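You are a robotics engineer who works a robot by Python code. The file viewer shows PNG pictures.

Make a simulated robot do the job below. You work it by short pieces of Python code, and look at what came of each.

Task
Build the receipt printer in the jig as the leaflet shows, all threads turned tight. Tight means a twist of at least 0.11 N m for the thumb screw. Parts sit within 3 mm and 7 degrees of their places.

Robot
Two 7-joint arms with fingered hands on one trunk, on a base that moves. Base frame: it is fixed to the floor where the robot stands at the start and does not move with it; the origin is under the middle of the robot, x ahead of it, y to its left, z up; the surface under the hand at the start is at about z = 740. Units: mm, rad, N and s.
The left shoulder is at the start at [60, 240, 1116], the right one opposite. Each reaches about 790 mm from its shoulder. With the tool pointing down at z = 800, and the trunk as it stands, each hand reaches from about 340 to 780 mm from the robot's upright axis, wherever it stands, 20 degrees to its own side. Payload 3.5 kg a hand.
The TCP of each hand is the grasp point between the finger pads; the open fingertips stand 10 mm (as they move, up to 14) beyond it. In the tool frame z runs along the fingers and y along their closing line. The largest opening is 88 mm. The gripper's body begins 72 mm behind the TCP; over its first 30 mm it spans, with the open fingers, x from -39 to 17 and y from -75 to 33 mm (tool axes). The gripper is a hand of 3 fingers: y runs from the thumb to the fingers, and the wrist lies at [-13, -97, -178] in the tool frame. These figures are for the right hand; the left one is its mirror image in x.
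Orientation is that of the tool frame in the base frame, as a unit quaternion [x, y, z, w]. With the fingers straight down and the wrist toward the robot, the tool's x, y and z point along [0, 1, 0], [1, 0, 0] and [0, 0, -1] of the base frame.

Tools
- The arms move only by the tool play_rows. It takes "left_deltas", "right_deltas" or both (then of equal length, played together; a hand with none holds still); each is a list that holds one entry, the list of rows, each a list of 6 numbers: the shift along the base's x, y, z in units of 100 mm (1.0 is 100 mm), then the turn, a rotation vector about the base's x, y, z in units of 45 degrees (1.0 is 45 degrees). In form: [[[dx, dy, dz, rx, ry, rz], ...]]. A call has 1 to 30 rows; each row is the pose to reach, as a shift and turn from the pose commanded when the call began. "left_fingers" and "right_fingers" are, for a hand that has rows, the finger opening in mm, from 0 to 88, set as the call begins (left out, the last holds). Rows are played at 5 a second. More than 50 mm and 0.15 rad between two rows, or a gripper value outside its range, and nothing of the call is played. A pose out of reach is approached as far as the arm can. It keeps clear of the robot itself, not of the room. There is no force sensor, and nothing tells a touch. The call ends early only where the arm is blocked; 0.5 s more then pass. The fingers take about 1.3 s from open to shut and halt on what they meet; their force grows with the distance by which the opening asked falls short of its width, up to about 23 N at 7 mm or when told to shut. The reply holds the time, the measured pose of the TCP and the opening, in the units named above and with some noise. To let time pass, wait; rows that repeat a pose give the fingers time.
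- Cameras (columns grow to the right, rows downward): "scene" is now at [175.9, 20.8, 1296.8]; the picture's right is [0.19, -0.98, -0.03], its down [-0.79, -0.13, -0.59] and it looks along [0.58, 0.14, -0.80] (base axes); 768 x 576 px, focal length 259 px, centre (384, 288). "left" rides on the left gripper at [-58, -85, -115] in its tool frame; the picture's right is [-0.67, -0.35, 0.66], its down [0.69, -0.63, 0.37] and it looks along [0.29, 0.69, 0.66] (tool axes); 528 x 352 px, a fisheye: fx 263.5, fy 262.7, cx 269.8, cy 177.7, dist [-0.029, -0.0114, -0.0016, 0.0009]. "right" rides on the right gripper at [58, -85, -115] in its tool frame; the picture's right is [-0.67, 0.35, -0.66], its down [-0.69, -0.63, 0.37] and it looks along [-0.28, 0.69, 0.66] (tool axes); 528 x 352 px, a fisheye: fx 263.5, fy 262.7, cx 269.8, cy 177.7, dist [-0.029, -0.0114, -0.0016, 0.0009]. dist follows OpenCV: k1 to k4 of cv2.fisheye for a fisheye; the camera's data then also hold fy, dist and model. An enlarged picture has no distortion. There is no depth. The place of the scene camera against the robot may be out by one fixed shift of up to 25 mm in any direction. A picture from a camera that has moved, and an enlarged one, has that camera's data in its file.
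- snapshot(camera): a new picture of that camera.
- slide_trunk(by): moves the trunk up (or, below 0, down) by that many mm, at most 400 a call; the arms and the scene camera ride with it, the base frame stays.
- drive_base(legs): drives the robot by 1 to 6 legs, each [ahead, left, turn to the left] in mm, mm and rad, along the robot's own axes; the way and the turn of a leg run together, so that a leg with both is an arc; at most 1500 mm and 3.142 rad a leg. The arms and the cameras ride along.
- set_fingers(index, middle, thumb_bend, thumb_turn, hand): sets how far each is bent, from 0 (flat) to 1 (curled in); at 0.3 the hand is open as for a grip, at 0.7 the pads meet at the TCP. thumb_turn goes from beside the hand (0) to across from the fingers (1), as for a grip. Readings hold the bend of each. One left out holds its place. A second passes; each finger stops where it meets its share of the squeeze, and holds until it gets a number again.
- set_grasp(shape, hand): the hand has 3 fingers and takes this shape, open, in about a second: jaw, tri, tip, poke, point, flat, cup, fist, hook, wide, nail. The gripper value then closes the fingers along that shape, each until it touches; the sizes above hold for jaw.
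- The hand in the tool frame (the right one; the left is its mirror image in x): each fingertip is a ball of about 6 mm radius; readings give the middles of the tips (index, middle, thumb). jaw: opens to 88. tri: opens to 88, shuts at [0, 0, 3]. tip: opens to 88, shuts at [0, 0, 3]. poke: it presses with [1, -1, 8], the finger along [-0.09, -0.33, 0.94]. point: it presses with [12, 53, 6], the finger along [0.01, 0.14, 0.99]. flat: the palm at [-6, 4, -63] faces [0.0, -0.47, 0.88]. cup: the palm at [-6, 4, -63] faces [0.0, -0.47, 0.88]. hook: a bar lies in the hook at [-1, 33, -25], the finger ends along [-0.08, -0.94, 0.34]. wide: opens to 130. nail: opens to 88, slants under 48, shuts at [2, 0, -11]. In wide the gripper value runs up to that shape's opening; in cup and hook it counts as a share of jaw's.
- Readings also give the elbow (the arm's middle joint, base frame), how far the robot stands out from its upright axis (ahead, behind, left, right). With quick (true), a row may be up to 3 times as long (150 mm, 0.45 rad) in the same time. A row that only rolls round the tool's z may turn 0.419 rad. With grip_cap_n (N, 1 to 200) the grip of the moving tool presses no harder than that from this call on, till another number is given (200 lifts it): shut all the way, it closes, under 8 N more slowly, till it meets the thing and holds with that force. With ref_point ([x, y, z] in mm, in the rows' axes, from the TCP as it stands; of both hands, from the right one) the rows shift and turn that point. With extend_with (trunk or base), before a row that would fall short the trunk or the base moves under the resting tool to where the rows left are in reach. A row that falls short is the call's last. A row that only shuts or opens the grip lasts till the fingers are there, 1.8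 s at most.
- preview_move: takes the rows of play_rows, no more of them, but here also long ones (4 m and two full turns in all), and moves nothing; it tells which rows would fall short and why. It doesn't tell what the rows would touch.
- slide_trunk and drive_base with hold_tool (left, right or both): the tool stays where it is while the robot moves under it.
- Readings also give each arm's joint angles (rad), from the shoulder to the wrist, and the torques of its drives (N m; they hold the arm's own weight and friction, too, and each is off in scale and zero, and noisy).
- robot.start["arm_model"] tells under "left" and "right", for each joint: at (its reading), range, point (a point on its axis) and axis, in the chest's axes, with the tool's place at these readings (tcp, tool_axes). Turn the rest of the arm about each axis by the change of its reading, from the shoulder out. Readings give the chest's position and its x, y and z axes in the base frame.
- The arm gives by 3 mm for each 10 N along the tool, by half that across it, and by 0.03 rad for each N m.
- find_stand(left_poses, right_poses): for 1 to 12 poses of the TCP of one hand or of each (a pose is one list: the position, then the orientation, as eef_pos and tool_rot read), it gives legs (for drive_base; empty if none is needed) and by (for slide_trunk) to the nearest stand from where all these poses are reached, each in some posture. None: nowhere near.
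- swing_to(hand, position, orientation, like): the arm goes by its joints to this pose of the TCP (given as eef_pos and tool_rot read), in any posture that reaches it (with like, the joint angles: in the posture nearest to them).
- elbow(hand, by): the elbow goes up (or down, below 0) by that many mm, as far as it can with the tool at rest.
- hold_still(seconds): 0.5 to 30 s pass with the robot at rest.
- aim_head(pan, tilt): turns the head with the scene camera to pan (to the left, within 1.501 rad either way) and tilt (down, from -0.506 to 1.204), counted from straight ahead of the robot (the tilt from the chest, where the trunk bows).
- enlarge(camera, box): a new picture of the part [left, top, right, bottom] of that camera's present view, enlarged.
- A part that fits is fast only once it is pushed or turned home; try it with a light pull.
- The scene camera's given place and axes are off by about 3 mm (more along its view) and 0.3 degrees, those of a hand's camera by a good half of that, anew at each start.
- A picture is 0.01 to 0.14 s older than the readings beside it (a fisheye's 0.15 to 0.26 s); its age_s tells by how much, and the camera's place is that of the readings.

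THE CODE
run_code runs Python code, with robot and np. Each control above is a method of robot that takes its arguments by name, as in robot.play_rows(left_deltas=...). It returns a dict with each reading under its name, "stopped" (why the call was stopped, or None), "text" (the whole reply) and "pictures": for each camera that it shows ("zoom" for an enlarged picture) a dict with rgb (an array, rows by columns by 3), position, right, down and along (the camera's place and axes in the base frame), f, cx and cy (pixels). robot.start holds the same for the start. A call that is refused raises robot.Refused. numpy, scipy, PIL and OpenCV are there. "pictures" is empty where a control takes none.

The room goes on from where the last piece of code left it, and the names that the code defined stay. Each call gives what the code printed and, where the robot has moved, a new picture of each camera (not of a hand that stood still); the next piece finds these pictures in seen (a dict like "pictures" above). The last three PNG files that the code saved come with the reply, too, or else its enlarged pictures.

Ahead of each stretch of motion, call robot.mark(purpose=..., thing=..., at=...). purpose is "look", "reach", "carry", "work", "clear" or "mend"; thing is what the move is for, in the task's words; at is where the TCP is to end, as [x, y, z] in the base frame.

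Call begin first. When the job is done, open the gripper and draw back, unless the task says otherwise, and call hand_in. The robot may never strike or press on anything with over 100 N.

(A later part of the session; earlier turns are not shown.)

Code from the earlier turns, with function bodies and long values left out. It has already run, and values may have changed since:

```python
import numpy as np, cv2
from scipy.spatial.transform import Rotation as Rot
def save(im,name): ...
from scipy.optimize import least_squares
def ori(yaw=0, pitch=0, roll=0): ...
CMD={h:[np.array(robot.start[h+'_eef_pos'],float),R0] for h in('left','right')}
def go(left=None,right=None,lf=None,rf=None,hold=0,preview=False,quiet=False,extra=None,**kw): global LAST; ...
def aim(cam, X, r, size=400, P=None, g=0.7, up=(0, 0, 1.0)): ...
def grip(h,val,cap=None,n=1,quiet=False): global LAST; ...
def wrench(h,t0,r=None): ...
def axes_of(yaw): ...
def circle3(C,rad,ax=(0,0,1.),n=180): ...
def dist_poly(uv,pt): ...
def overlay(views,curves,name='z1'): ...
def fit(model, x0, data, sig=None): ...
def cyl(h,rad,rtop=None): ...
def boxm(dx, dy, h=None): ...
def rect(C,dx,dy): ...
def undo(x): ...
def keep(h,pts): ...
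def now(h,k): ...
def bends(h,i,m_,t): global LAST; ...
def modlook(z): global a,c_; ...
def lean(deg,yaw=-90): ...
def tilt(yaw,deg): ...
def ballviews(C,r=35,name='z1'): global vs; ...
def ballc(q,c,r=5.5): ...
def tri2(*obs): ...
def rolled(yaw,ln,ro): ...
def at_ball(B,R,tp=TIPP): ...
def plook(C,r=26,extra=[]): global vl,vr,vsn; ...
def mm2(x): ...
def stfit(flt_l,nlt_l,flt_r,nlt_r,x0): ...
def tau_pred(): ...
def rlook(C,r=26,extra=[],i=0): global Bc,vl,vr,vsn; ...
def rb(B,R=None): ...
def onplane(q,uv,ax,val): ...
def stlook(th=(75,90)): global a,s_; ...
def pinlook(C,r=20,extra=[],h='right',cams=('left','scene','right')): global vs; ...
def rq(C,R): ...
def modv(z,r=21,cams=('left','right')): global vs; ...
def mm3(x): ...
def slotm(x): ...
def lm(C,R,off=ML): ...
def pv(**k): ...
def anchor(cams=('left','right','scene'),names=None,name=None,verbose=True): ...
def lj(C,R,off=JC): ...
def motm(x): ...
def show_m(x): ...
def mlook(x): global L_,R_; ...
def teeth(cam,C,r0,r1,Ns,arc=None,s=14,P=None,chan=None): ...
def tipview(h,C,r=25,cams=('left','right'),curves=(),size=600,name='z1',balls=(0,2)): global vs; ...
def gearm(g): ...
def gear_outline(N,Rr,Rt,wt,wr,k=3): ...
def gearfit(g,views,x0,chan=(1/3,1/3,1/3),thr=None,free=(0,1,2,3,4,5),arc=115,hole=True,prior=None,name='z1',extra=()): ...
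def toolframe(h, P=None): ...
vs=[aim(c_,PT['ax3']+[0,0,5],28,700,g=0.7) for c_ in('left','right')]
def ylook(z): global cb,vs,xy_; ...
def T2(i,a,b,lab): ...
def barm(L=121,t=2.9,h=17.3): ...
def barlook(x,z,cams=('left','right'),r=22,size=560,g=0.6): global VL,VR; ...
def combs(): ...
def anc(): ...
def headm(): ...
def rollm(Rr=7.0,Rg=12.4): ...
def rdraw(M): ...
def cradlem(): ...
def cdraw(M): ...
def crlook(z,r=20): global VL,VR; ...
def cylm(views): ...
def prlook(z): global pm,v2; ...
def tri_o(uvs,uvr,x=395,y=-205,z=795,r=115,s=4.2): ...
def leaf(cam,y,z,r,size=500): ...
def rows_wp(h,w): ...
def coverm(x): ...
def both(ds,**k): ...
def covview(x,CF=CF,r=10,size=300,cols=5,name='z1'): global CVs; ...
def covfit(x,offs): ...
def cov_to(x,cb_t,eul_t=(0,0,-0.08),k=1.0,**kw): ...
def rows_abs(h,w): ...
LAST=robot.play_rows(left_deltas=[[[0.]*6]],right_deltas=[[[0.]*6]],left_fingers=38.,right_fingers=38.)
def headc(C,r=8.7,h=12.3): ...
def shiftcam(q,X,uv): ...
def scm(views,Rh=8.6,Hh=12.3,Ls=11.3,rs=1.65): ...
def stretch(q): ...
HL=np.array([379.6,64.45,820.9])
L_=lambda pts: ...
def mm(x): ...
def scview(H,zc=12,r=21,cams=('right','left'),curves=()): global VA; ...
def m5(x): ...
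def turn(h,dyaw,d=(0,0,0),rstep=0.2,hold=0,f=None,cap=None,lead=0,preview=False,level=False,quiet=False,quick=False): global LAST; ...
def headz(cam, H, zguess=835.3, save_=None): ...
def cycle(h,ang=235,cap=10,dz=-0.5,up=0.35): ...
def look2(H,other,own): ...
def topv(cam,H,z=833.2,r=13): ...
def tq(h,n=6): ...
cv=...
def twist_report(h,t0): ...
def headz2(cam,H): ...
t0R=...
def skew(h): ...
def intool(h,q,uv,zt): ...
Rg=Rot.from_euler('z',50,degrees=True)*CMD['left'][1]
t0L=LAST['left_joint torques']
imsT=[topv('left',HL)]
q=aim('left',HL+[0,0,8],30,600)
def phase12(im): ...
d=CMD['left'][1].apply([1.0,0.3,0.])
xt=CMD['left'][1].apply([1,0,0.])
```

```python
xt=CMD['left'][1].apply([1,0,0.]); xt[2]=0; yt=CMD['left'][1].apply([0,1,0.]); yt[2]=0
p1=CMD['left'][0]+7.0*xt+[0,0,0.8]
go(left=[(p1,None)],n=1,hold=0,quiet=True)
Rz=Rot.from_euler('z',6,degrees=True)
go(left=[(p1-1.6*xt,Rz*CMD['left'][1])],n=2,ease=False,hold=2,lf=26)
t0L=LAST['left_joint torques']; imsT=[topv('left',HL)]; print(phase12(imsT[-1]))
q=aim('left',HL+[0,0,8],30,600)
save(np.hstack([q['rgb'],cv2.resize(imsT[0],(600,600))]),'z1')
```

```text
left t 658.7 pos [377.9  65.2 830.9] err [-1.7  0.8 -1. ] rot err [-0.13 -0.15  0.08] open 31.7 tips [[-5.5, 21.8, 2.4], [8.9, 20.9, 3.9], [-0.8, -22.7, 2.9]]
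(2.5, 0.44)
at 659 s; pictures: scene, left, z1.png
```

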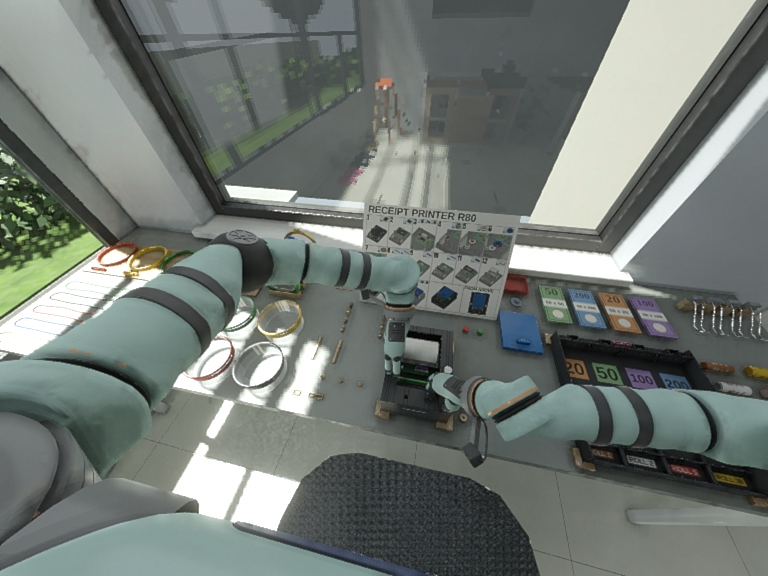

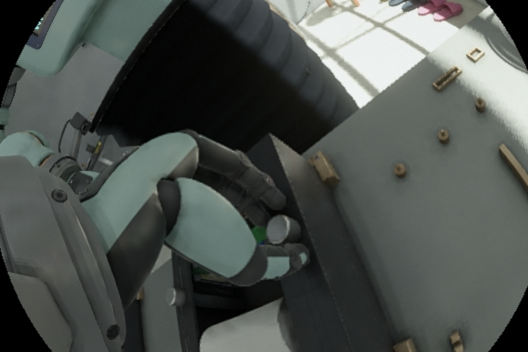

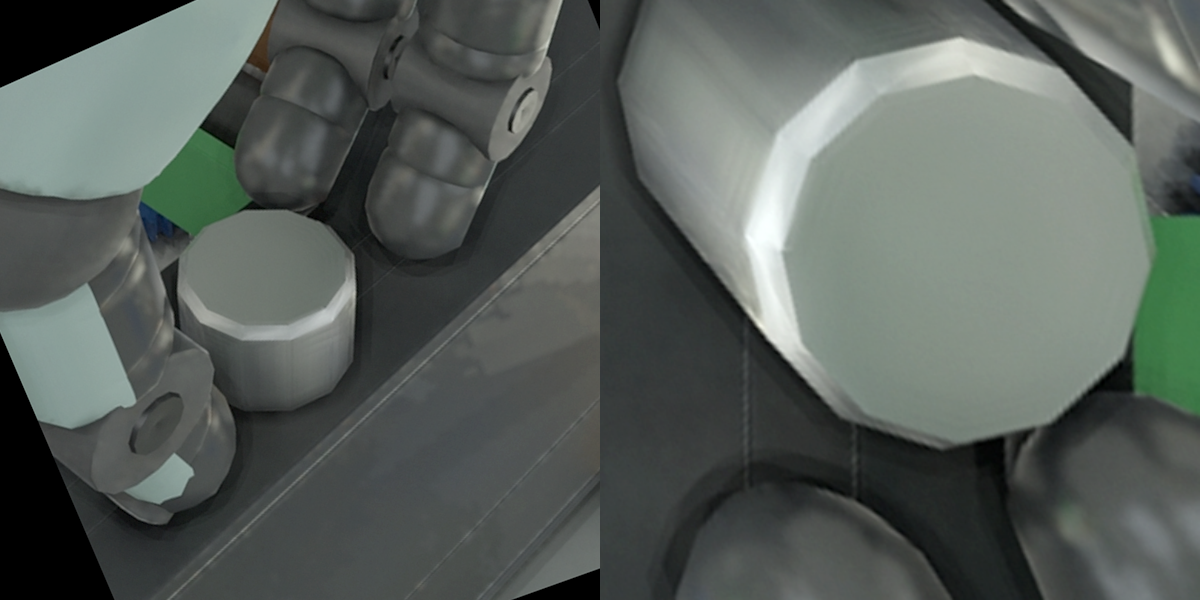

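```python
print('head in tool',intool('left',q,(267,268),0.3).round(1),intool('left',q,(267,268),-0.7).round(1))
grip('left',0,cap=20,n=3,quiet=True); twist_report('left',t0L); imsT.append(topv('left',HL)); print(phase12(imsT[-1]))
xt=(Rot.from_euler('z',-6,degrees=True)*CMD['left'][1]).apply([1,0,0.]); xt[2]=0
turn('left',-6,-4.5*xt+[0,0,-0.2],rstep=0.04,hold=1,quiet=True); twist_report('left',t0L); imsT.append(topv('left',HL)); print(phase12(imsT[-1]))
save(np.hstack(imsT+[stretch(aim('right',HL+[0,0,8],19,390))['rgb']]),'z1')
```

```text
head in tool [ 2.2 -0.6  0.3] [ 1.7 -1.3 -0.7]
  F base [-1.2  0.6  1.8] F tool [-0.8  1.1 -1.8] w [-2.62  1.18  2.6  -0.06 -0.37  0.08] tips [[-4.8, 10.0, 3.7], [8.6, 9.6, 2.8], [0.0, -13.6, 3.3]] err tool [ 0.3  0.7 -0.6]
(2.6, 0.34)
  F base [ -0.4 -10.5  -1.5] F tool [10.5  0.9  1.4] w [  0.67 -11.01  -2.04   0.16   0.26  -0.  ] tips [[-4.8, 10.0, 3.7], [8.6, 9.6, 2.8], [-1.3, -12.7, 3.1]] err tool [ 3.4  1.5 -1.4]
(4.1, 0.18)
at 662 s; pictures: scene, left, z1.png
```

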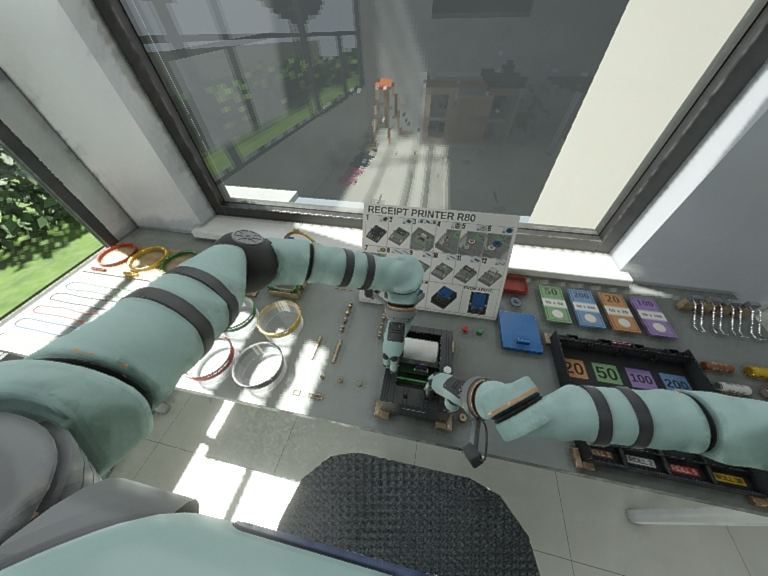

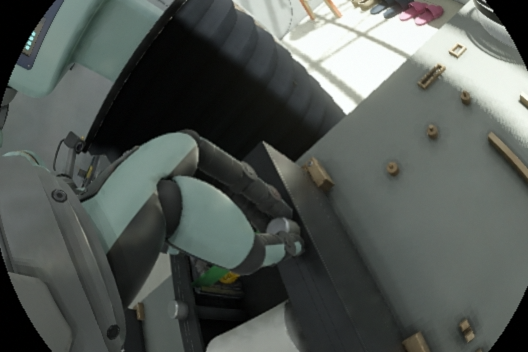

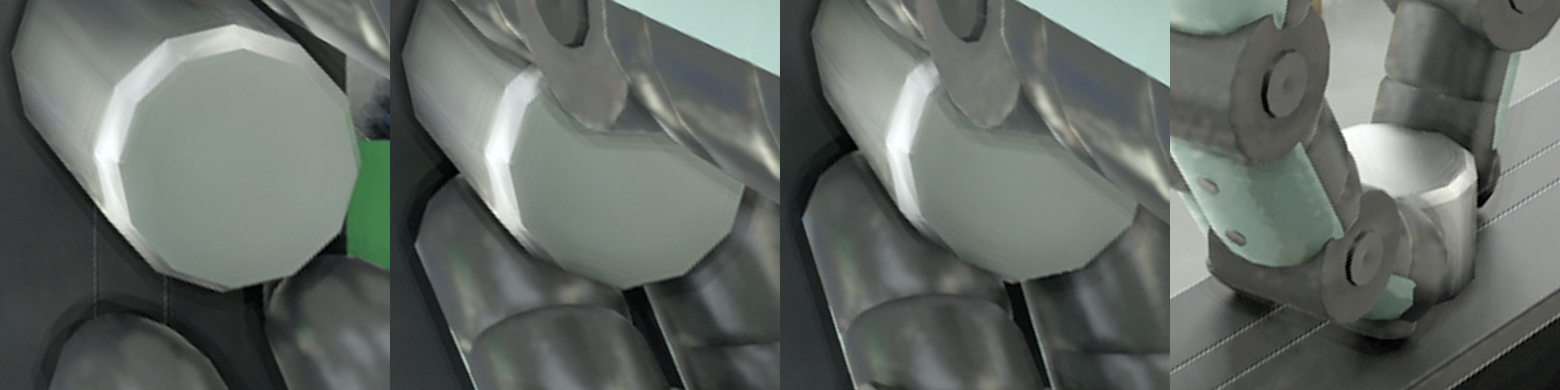

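```python
xt=(Rot.from_euler('z',-8,degrees=True)*CMD['left'][1]).apply([1,0,0.]); xt[2]=0
turn('left',-8,-3.8*xt+[0,0,-0.3],rstep=0.05,hold=1,quiet=True); twist_report('left',t0L); imsT.append(topv('left',HL)); print(phase12(imsT[-1])); print('right load',wrench('right',t0R)[1])
save(np.hstack(imsT[-3:]+[stretch(aim('right',HL+[0,0,8],19,390))['rgb']]),'z1')
```

```text
F base [ 1.3 -9.9 -0.7] F tool [ 9.8 -2.2  0.6] w [ 2.25 -9.6  -1.17 -0.04  0.25  0.1 ] tips [[-4.5, 5.6, 3.4], [8.8, 9.9, 2.6], [1.4, -13.2, 3.1]] err tool [ 4.5  1.3 -0.7]
(3.0, 0.22)
right load [-3.1 -1.3 21.6]
at 663 s; pictures: scene, left, z1.png
```

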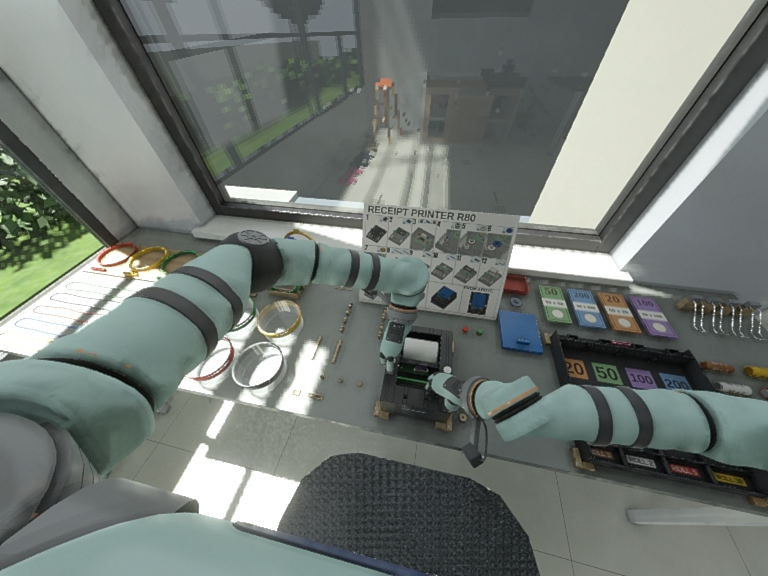

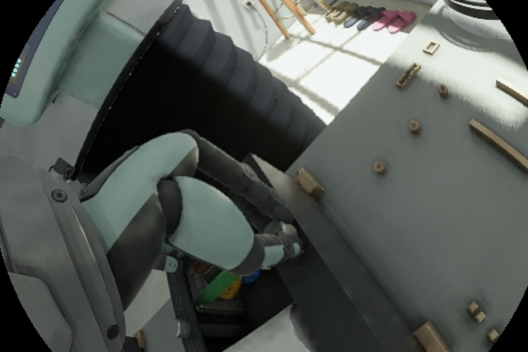

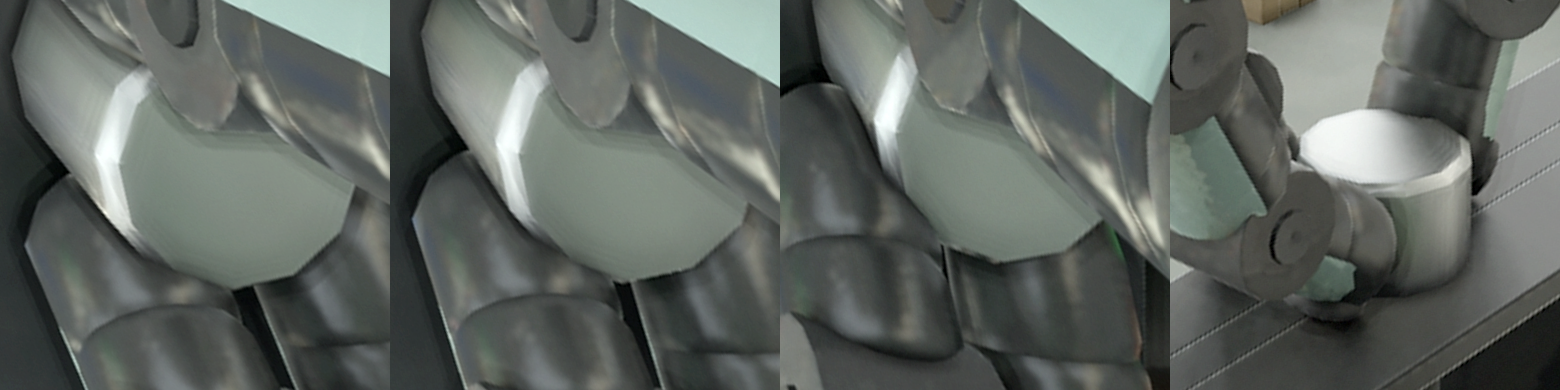

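```python
robot.mark(purpose='clear',thing='thumb screw',at=[365,198,852])
xt=CMD['left'][1].apply([1,0,0.]); xt[2]=0
pl_=CMD['left'][0]+6*xt+[0,0,1]; pr=CMD['right'][0].copy()
go(left=[(pl_,None)],right=[(pr+[0,0,4],None)],n=1,hold=1,lf=30,quiet=True,extra=dict(grip_cap_n=6))
HL2=np.array([379.9,65.0,820.9])
pT,RT=at_ball([HL2[0],HL2[1],830.3],ori(112),np.array([-3.6,0,3.3])); print(pT)
w=dict(left=[(pl_+[0,0,30],None),(np.array([372,150,866.]),ori(-130)),(np.array([365,198,852.]),ori(-68))],right=[(pr+[0,0,32],None),(np.array([340,-25,860.]),ori(85))])
w2=[(pT+[0,0,24],RT),(pT+[0,0,16],RT)]
if pv(**w,step=35,blend=12):
    go(**w,step=35,blend=12,rf=30,lf=16,quiet=True)
    robot.mark(purpose='reach',thing='thumb screw',at=pT.tolist())
    if pv(right=w2,step=30,blend=6):
        go(right=w2,step=30,blend=6,hold=2)
        anchor(names=['nailBR','nailFL','nailFR','nailBL'])
        tipview('right',HL2+[0,0,16],32,('left','right'),cv+headc(HL2+[0,0,12.3]),600,'z2',(0,1,2))
```

```text
[376.56213812  63.65141626 833.6       ]
every row is in reach
every row is in reach
right t 670.1 pos [377.1  64.6 847.7] err [ 0.5  0.9 -1.9] rot err [-0.13  0.09 -0.21] open 30.7 tips [[5.8, 20.4, 4.1], [-10.0, 21.5, 2.4], [1.2, -21.6, 3.1]]
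left anchors []
right anchors []
scene anchors ['nailFL', 'nailFR'] corr [-0.02  0.09  0.05] [-0.1  0.1  0.3] res [0.01 0.01]
true tcp [377.1  64.6 847.7] tips [[364.1, 81.4, 843.6], [378.4, 88.3, 845.2], [384.0, 44.1, 844.6]]
at 670 s; pictures: scene, right, left, z2.png
```

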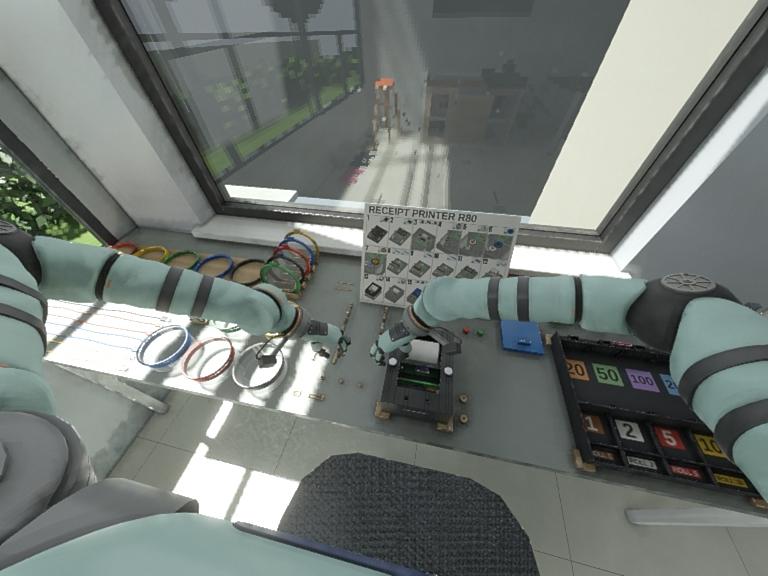

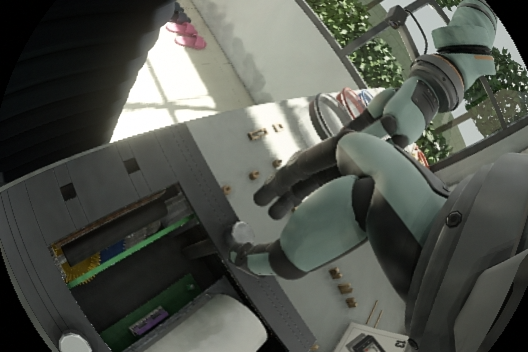

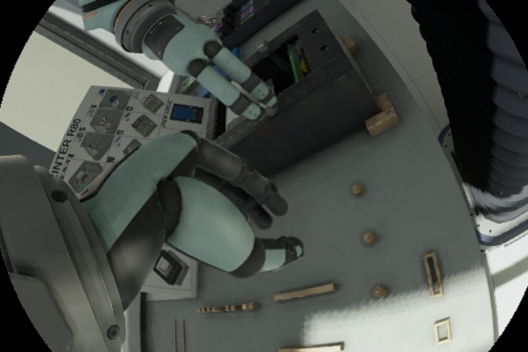

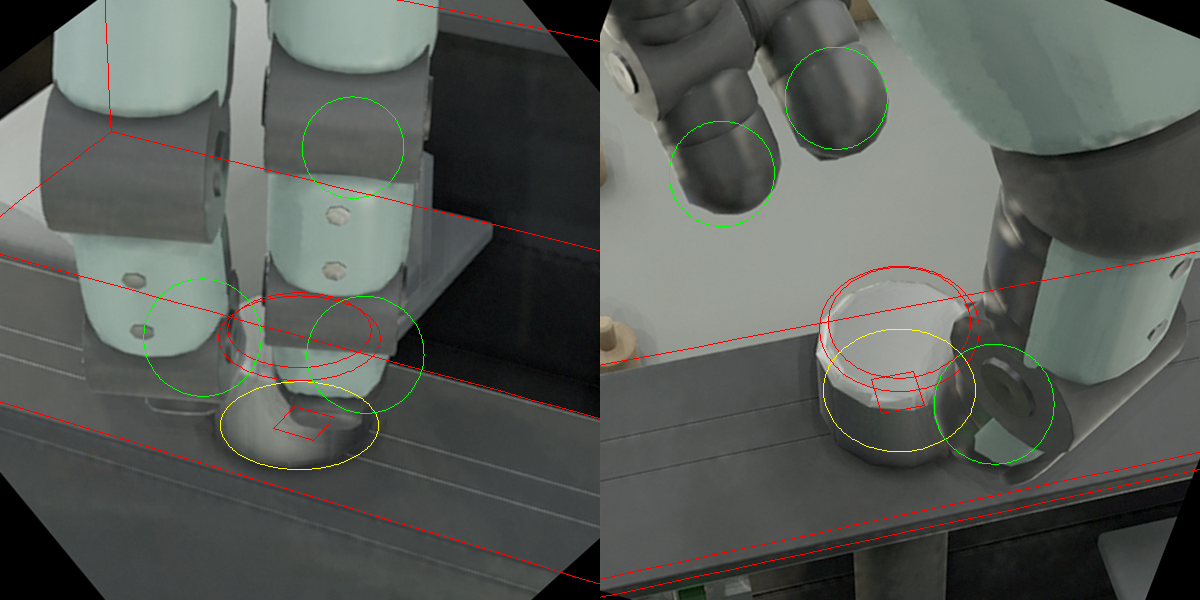

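```python
tipview('right',HL2+[0,0,18],36,('scene','right'),cv+headc(HL2+[0,0,12.3]),700,'z2',(0,1,2))
for z in(13,15,17): print(z,intool('right',vs[1],(350-3,350+43),z).round(1))
```

```text
true tcp [377.1  64.6 847.7] tips [[364.1, 81.4, 843.6], [378.4, 88.3, 845.2], [384.0, 44.1, 844.6]]
13 [-1.  -3.3 13. ]
15 [-1.9 -2.  15. ]
17 [-2.9 -0.7 17. ]
at 670 s; pictures: z2.png
```

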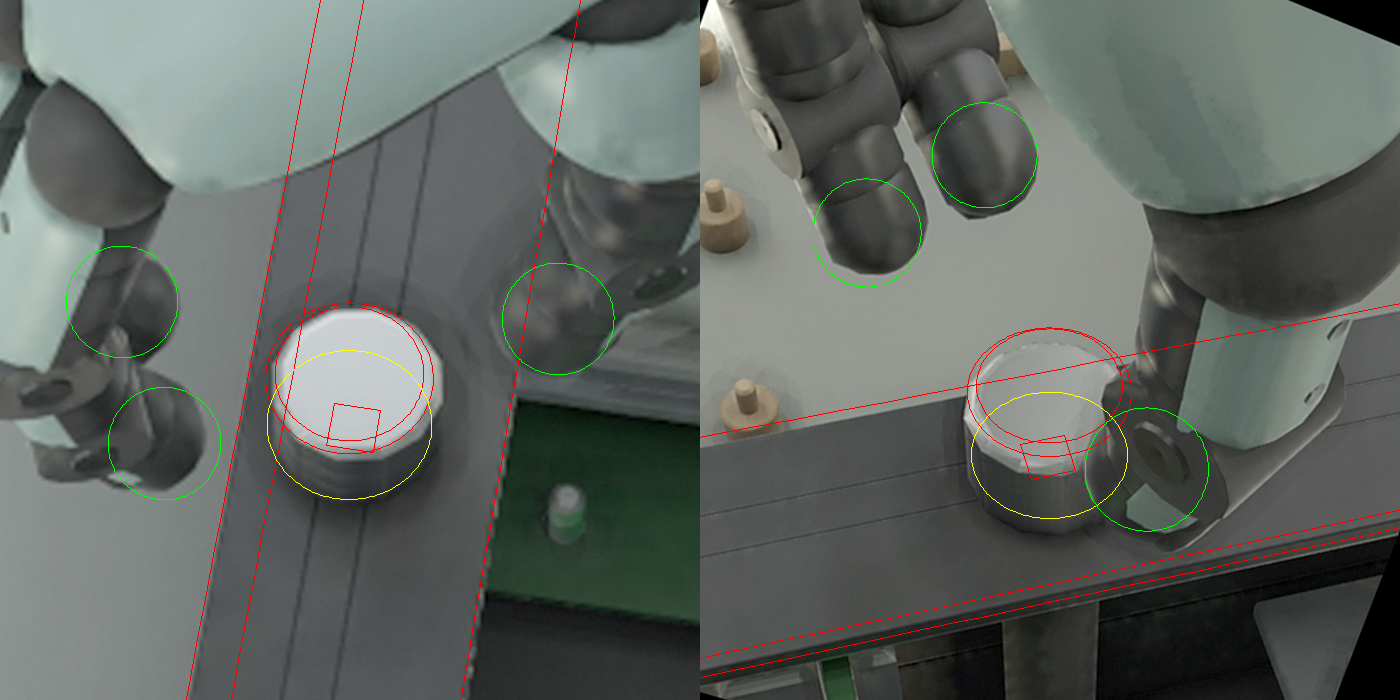

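```python
go(right=[(CMD['right'][0]+[-0.6,-0.9,-8],None),(CMD['right'][0]+[-0.6,-0.9,-15.6],None)],step=8,blend=2,hold=2)
t0R=LAST['right_joint torques']
HL2=np.array([379.4,64.3,820.9])
tipview('right',HL2+[0,0,10],30,('scene','right','left'),headc(HL2+[0,0,12.3]),520,'z2',(0,1,2))
def phase12b(cam,H):
    from scipy.ndimage import gaussian_filter
    im=topv(cam,H); g=im.astype(float).mean(2); gy=gaussian_filter(g,1.8,order=(1,0)); gx=gaussian_filter(g,1.8,order=(0,1))
    yy,xx=np.mgrid[:390,:390]; r=np.hypot(xx-195,yy-195); a=np.arctan2(yy-195,xx-195)
    m=(r>90)&(r<150); w=np.minimum(np.hypot(gx,gy),8)**2*m; th=np.arctan2(gy,gx); rad=np.abs(np.cos(th-a))>0.85
    c=(w*rad*np.exp(12j*th)).sum(); print(cam,'phase %.1f q %.2f'%((np.degrees(np.angle(c))/12+15)%30,abs(c)/(w*rad).sum())); return im
imsT=[np.vstack([phase12b(c,HL2) for c in('right','scene')])]
```

```text
right t 671.4 pos [375.4  65.  833.3] err [-0.6  2.2 -0.7] rot err [-0.13  0.09 -0.21] open 30.7 tips [[5.8, 20.4, 4.1], [-10.0, 21.5, 2.4], [1.2, -21.6, 3.1]]
true tcp [375.4  65.  833.3] tips [[362.4, 81.8, 829.2], [376.7, 88.7, 830.8], [382.3, 44.5, 830.2]]
right phase 3.3 q 0.28
scene phase 3.6 q 0.32
at 671 s; pictures: scene, right, z2.png
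```

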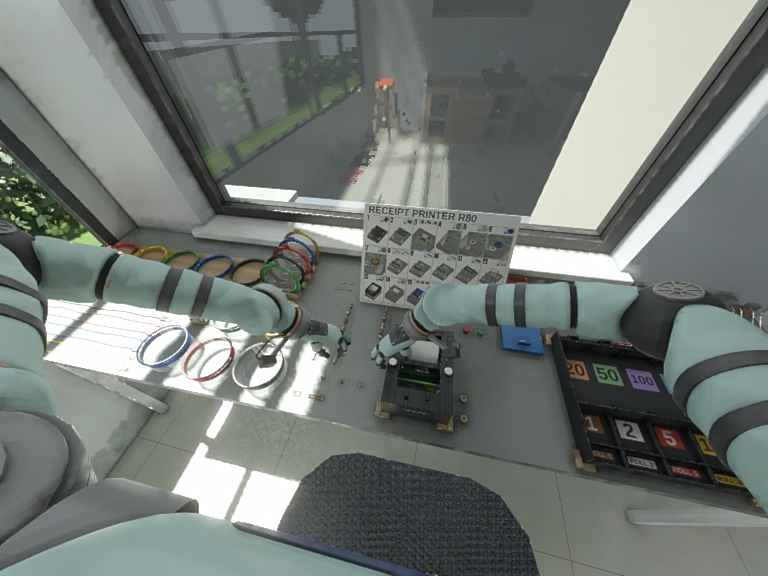

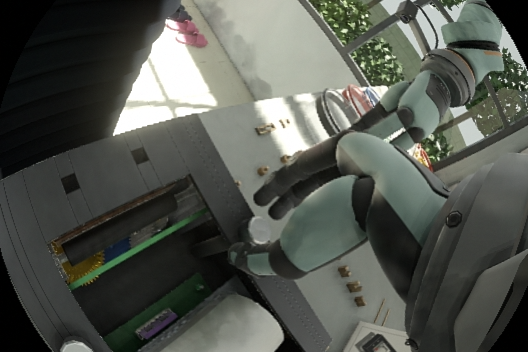

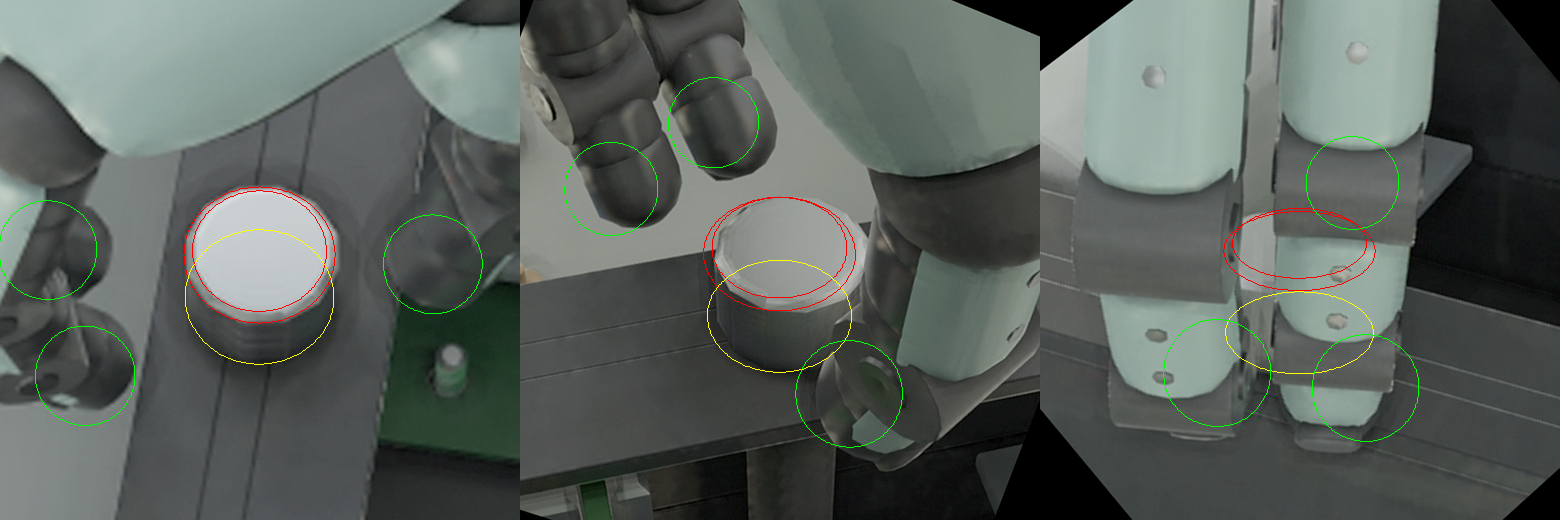

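```python
robot.mark(purpose='work',thing='thumb screw',at=[379,64,833])
def rep():
    twist_report('right',t0R); imsT.append(np.vstack([phase12b(c,HL2) for c in('right','scene')]))
grip('right',0,cap=21,n=3,quiet=True); rep()
turn('right',-14,(2.6,0.5,-2.3),rstep=0.08,hold=1,quiet=True); rep()
save(np.hstack(imsT),'z1')
```

```text
F base [-1.4  1.5 -1.2] F tool [0.7 1.9 1.2] w [-4.69 -2.5   0.42  0.68 -0.74 -0.53] tips [[4.1, 7.3, 3.6], [-8.7, 9.4, 2.9], [-0.9, -13.7, 1.8]] err tool [ 1.2  2.2 -0.3]
right phase 4.6 q 0.17
scene phase 4.5 q 0.16
  F base [-9.1 -2.1  2.2] F tool [ 9.3 -0.8 -2.2] w [-9.46 -2.22  2.56  0.06 -0.07  0.11] tips [[4.2, 4.3, 2.9], [-9.2, 10.6, 4.7], [-1.3, -13.4, 2.0]] err tool [ 4.1  1.7 -3.1]
right phase 7.0 q 0.17
scene phase 6.1 q 0.22
at 674 s; pictures: scene, right, z1.png
```

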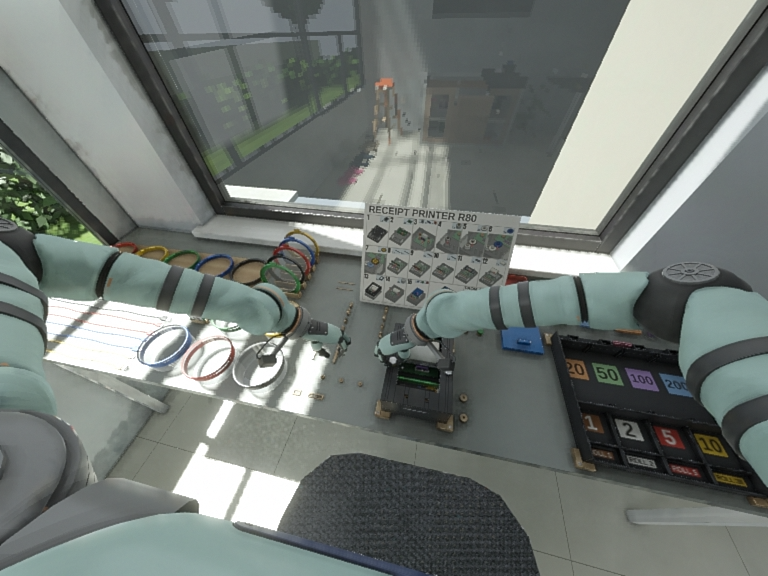

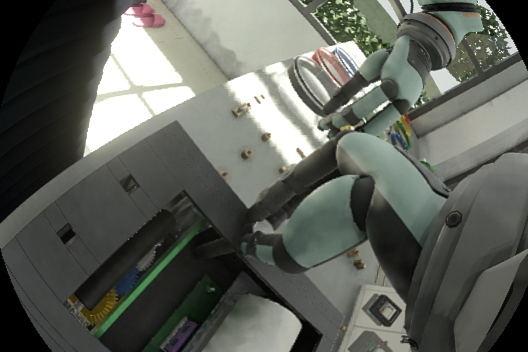

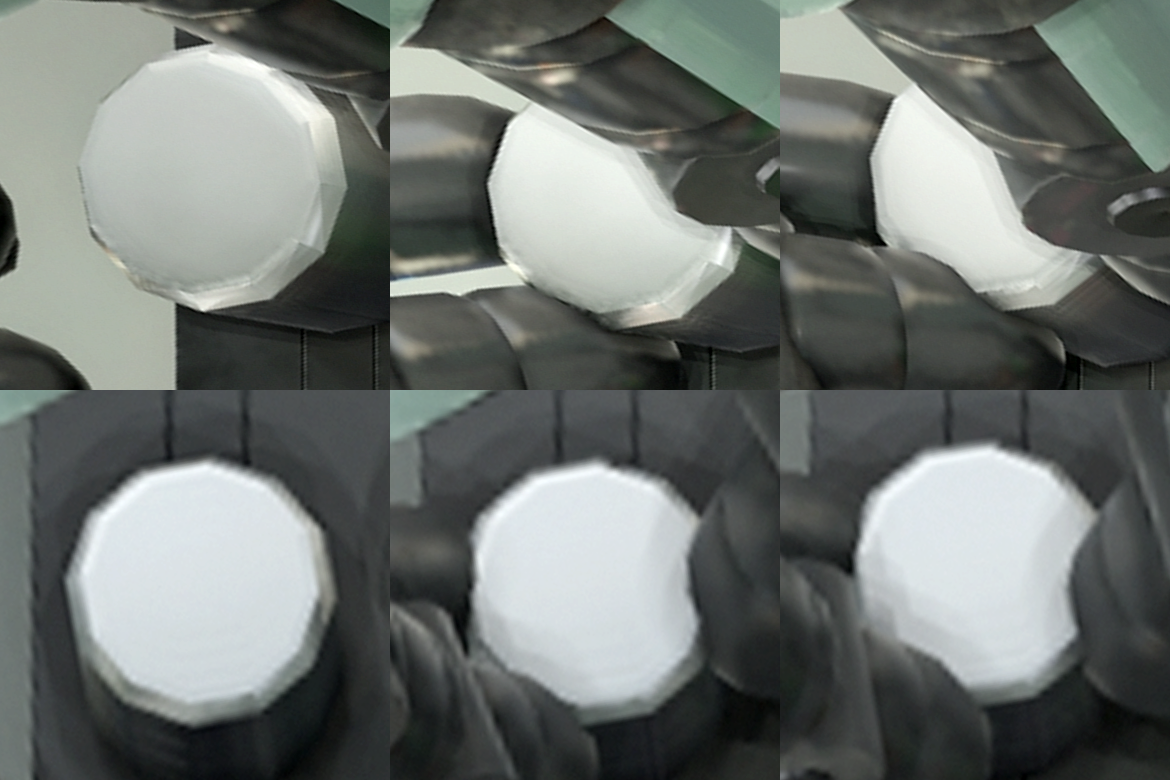

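```python
turn('right',-2,(3.4,0.4,-2.0),rstep=0.012,hold=1,quiet=True); rep()
save(np.hstack(imsT[-3:]),'z1'); overlay([aim('scene',[391,0,800],135,800,g=0.6)],cv,'z2')
```

```text
F base [-14.8  -3.7   8.6] F tool [15.1 -2.1 -8.6] w [-17.62  -5.38  10.18   0.21  -0.72  -0.22] tips [[4.4, 4.4, 3.4], [-9.2, 9.6, 3.0], [0.6, -13.2, 2.0]] err tool [ 4.8  2.5 -2.8]
right phase 8.1 q 0.26
scene phase 8.1 q 0.23
at 676 s; pictures: scene, z1.png, z2.png
```

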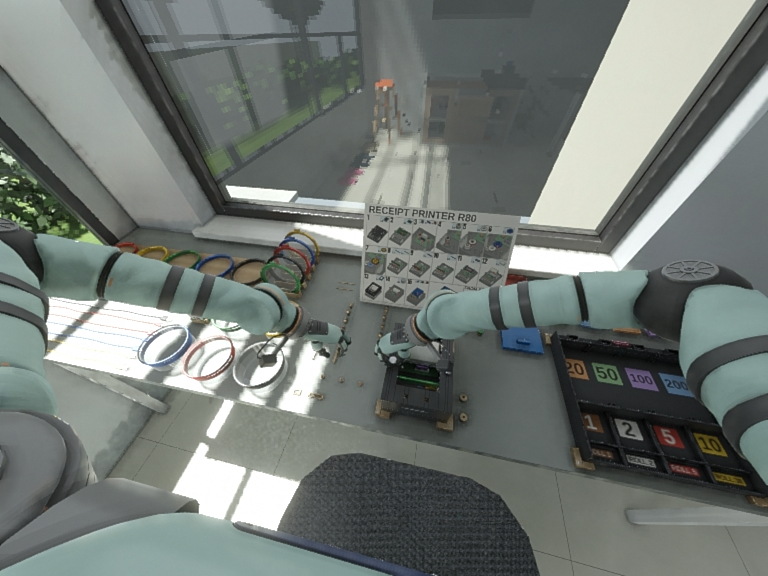

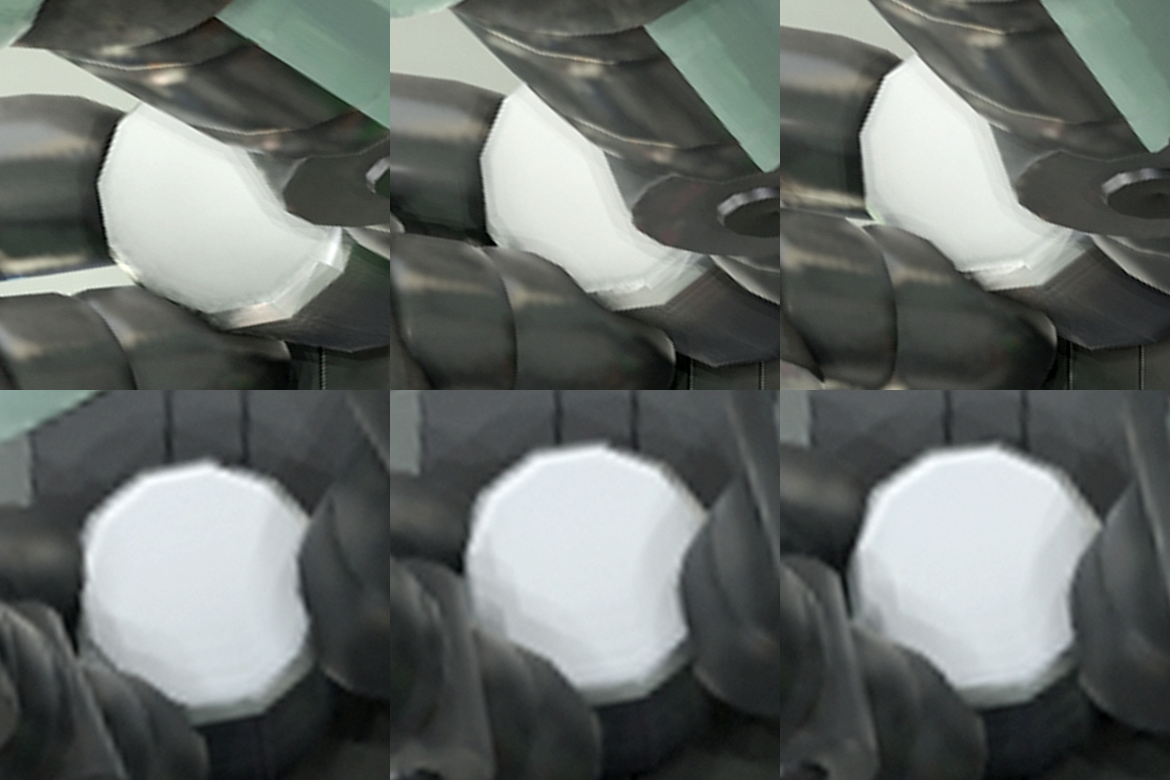

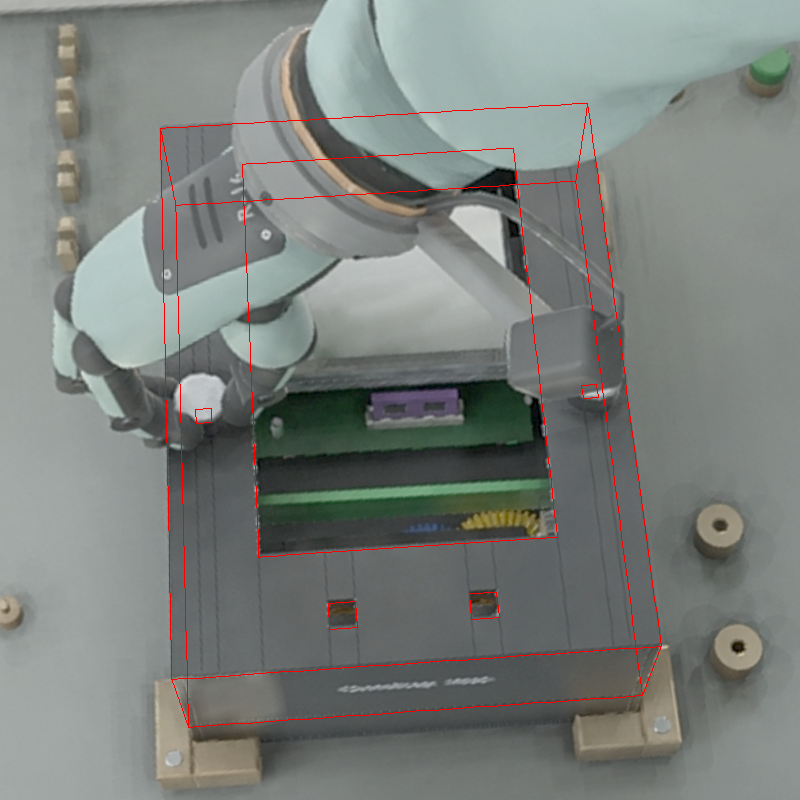

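```python
print(CMD['right'][0])
p0,R0_=CMD['right']
go(right=[(p0+[-3,0,4.0],None)],n=1,hold=0,quiet=True)
go(right=[(p0+[-0.3,-1.0,4.3],Rot.from_euler('z',14,degrees=True)*R0_)],n=3,hold=2,rf=27)
t0R=LAST['right_joint torques']
HL2=np.array([380.2,64.4,820.9])
tipview('right',HL2+[0,0,10],30,('scene','right'),headc(HL2+[0,0,12.3]),700,'z2',(0,1,2))
imsT=[np.vstack([phase12b(c,HL2) for c in('right','scene')])]
```

```text
[381.86808266  64.37382081 829.7       ]
right t 677.3 pos [381.6  64.7 834.6] err [0.  1.3 0.6] rot err [-0.13  0.09 -0.08] open 26.2 tips [[4.6, 21.0, 3.6], [-9.2, 19.3, 2.2], [-0.7, -20.7, 3.4]]
true tcp [381.6  64.7 834.6] tips [[370.1, 82.9, 831.0], [383.7, 86.0, 832.3], [389.3, 45.5, 831.2]]
right phase 7.9 q 0.26
scene phase 9.2 q 0.31
at 677 s; pictures: scene, right, z2.png
```

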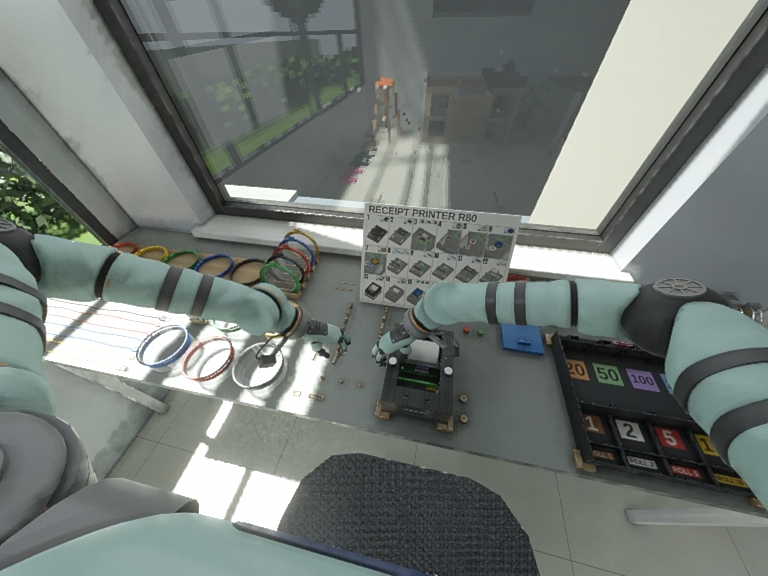

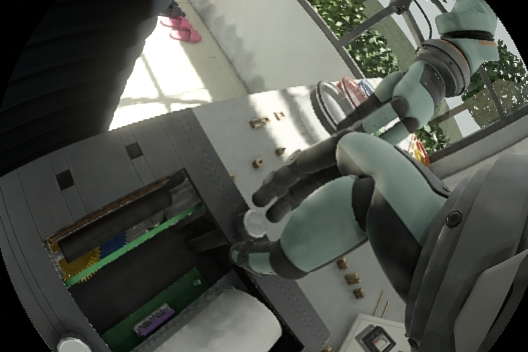

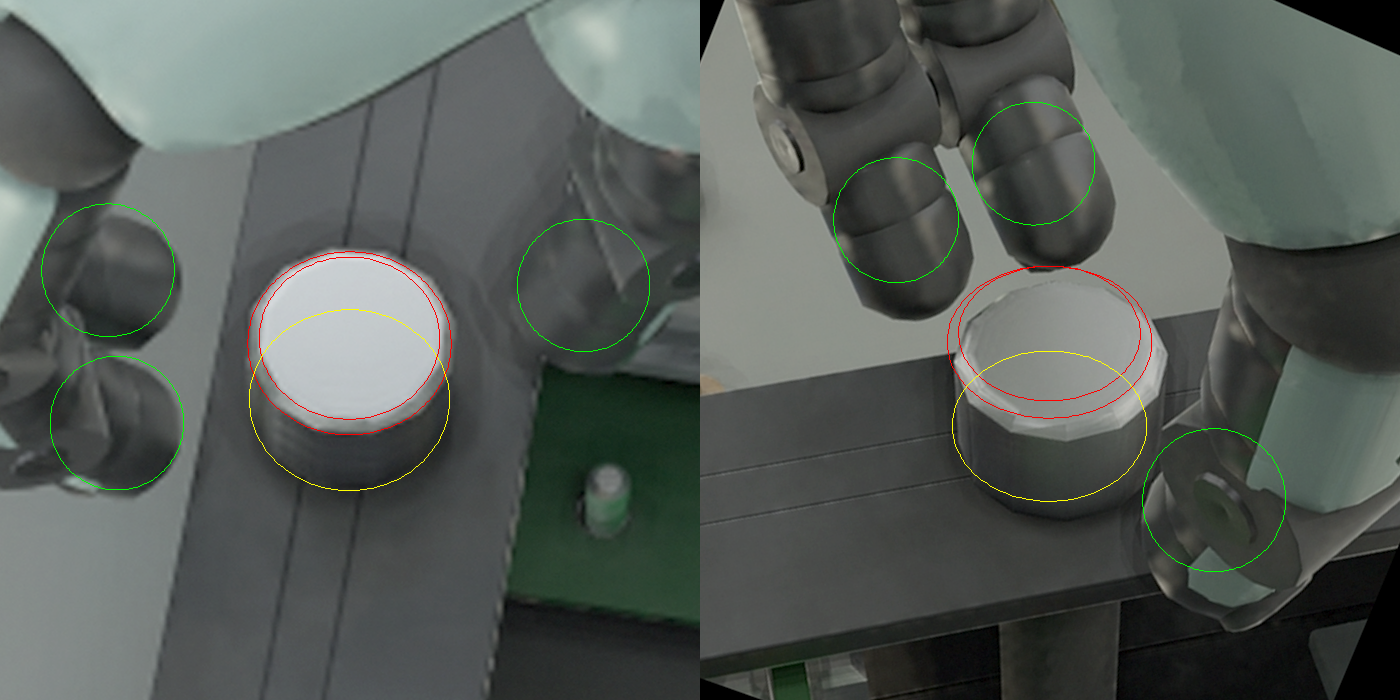

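```python
go(right=[(CMD['right'][0]+[-1.0,-0.4,0],None)],n=1,hold=3,rf=0,extra=dict(grip_cap_n=21),quiet=True); rep()
def headc_tool(T):
    T=np.array(T)[:,:2]; f=lambda x:np.linalg.norm(T-x[:2],axis=1)-x[2]-np.array([0,0,.6]); return least_squares(f,[0,0,12.]).x.round(1)
print(headc_tool(LAST['right_fingertips']))
```

```text
F base [ 0.7 -2.  -0.4] F tool [ 0.  -2.1  0.4] w [ 1.13 -0.81 -0.55 -0.28  0.05  0.05] tips [[5.6, 11.9, 3.9], [-10.1, 8.6, 3.5], [-0.4, -11.3, 2.8]] err tool [0.3 0.8 0.8]
right phase 8.1 q 0.13
scene phase 10.5 q 0.21
[-0.4  1.4 12.1]
at 679 s; pictures: scene, right, 7150_zoom.png, 7152_zoom.png
```

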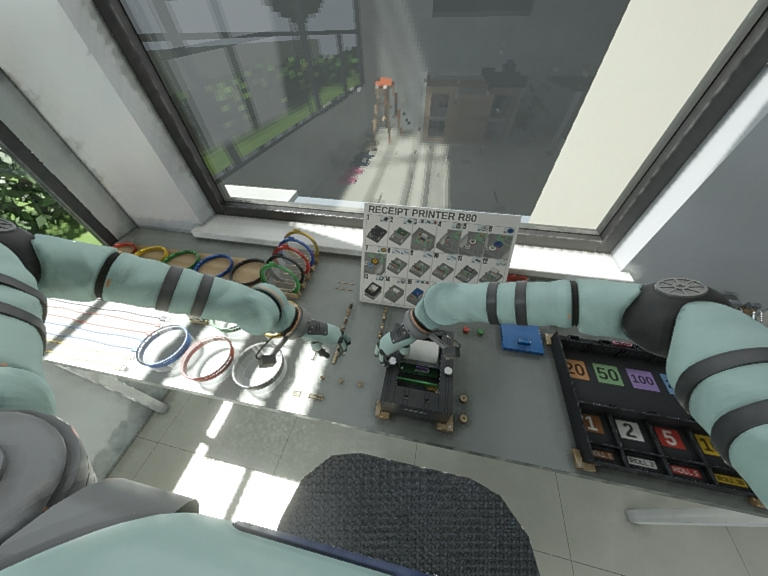

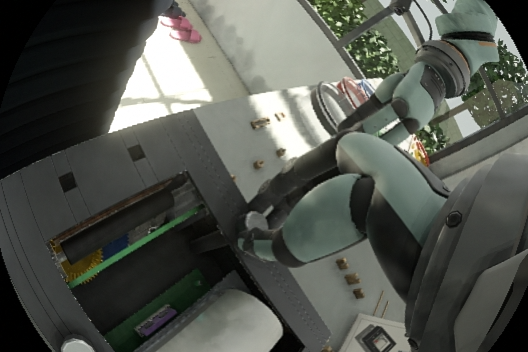

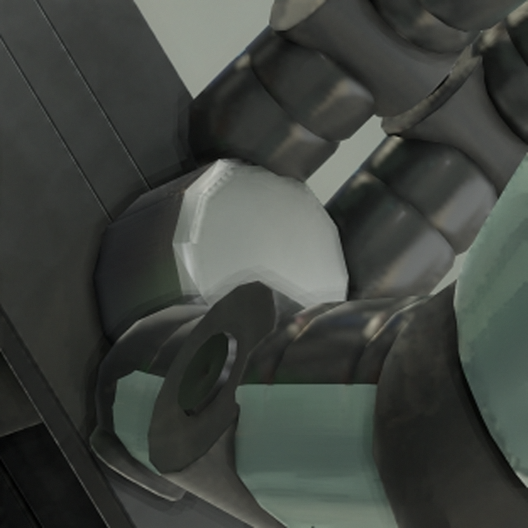

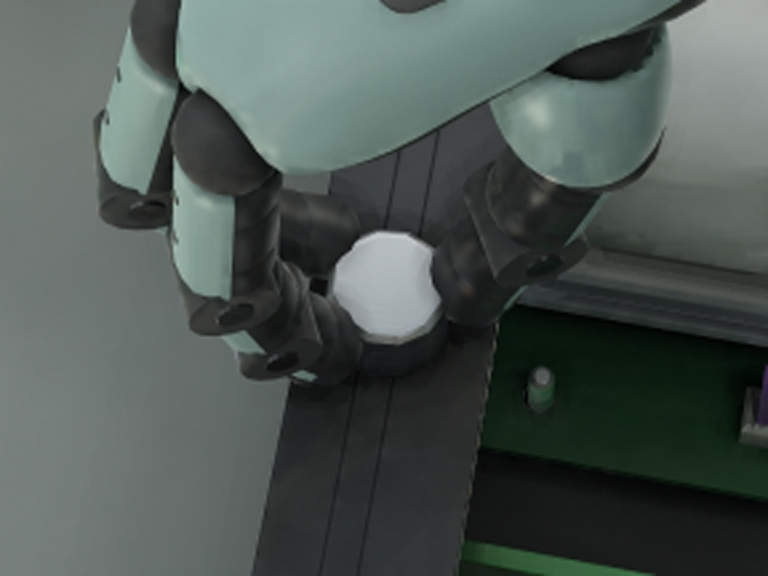

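```python
turn('right',-20,(0.5,0,-2.0),rstep=0.08,hold=1,quiet=True); rep(); print(headc_tool(LAST['right_fingertips']))
save(np.hstack(imsT[-3:]),'z1')
```

```text
F base [-4.6 -4.9  5.8] F tool [ 4.6 -4.9 -5.8] w [-5.94 -4.92  6.5  -0.05 -0.38 -0.12] tips [[5.9, 10.0, 2.4], [-8.8, 9.9, 3.4], [-3.9, -11.1, 1.4]] err tool [ 0.8 -1.1 -1.8]
right phase 10.2 q 0.30
scene phase 9.0 q 0.23
[-1.4  0.9 11.7]
at 680 s; pictures: scene, right, z1.png
```

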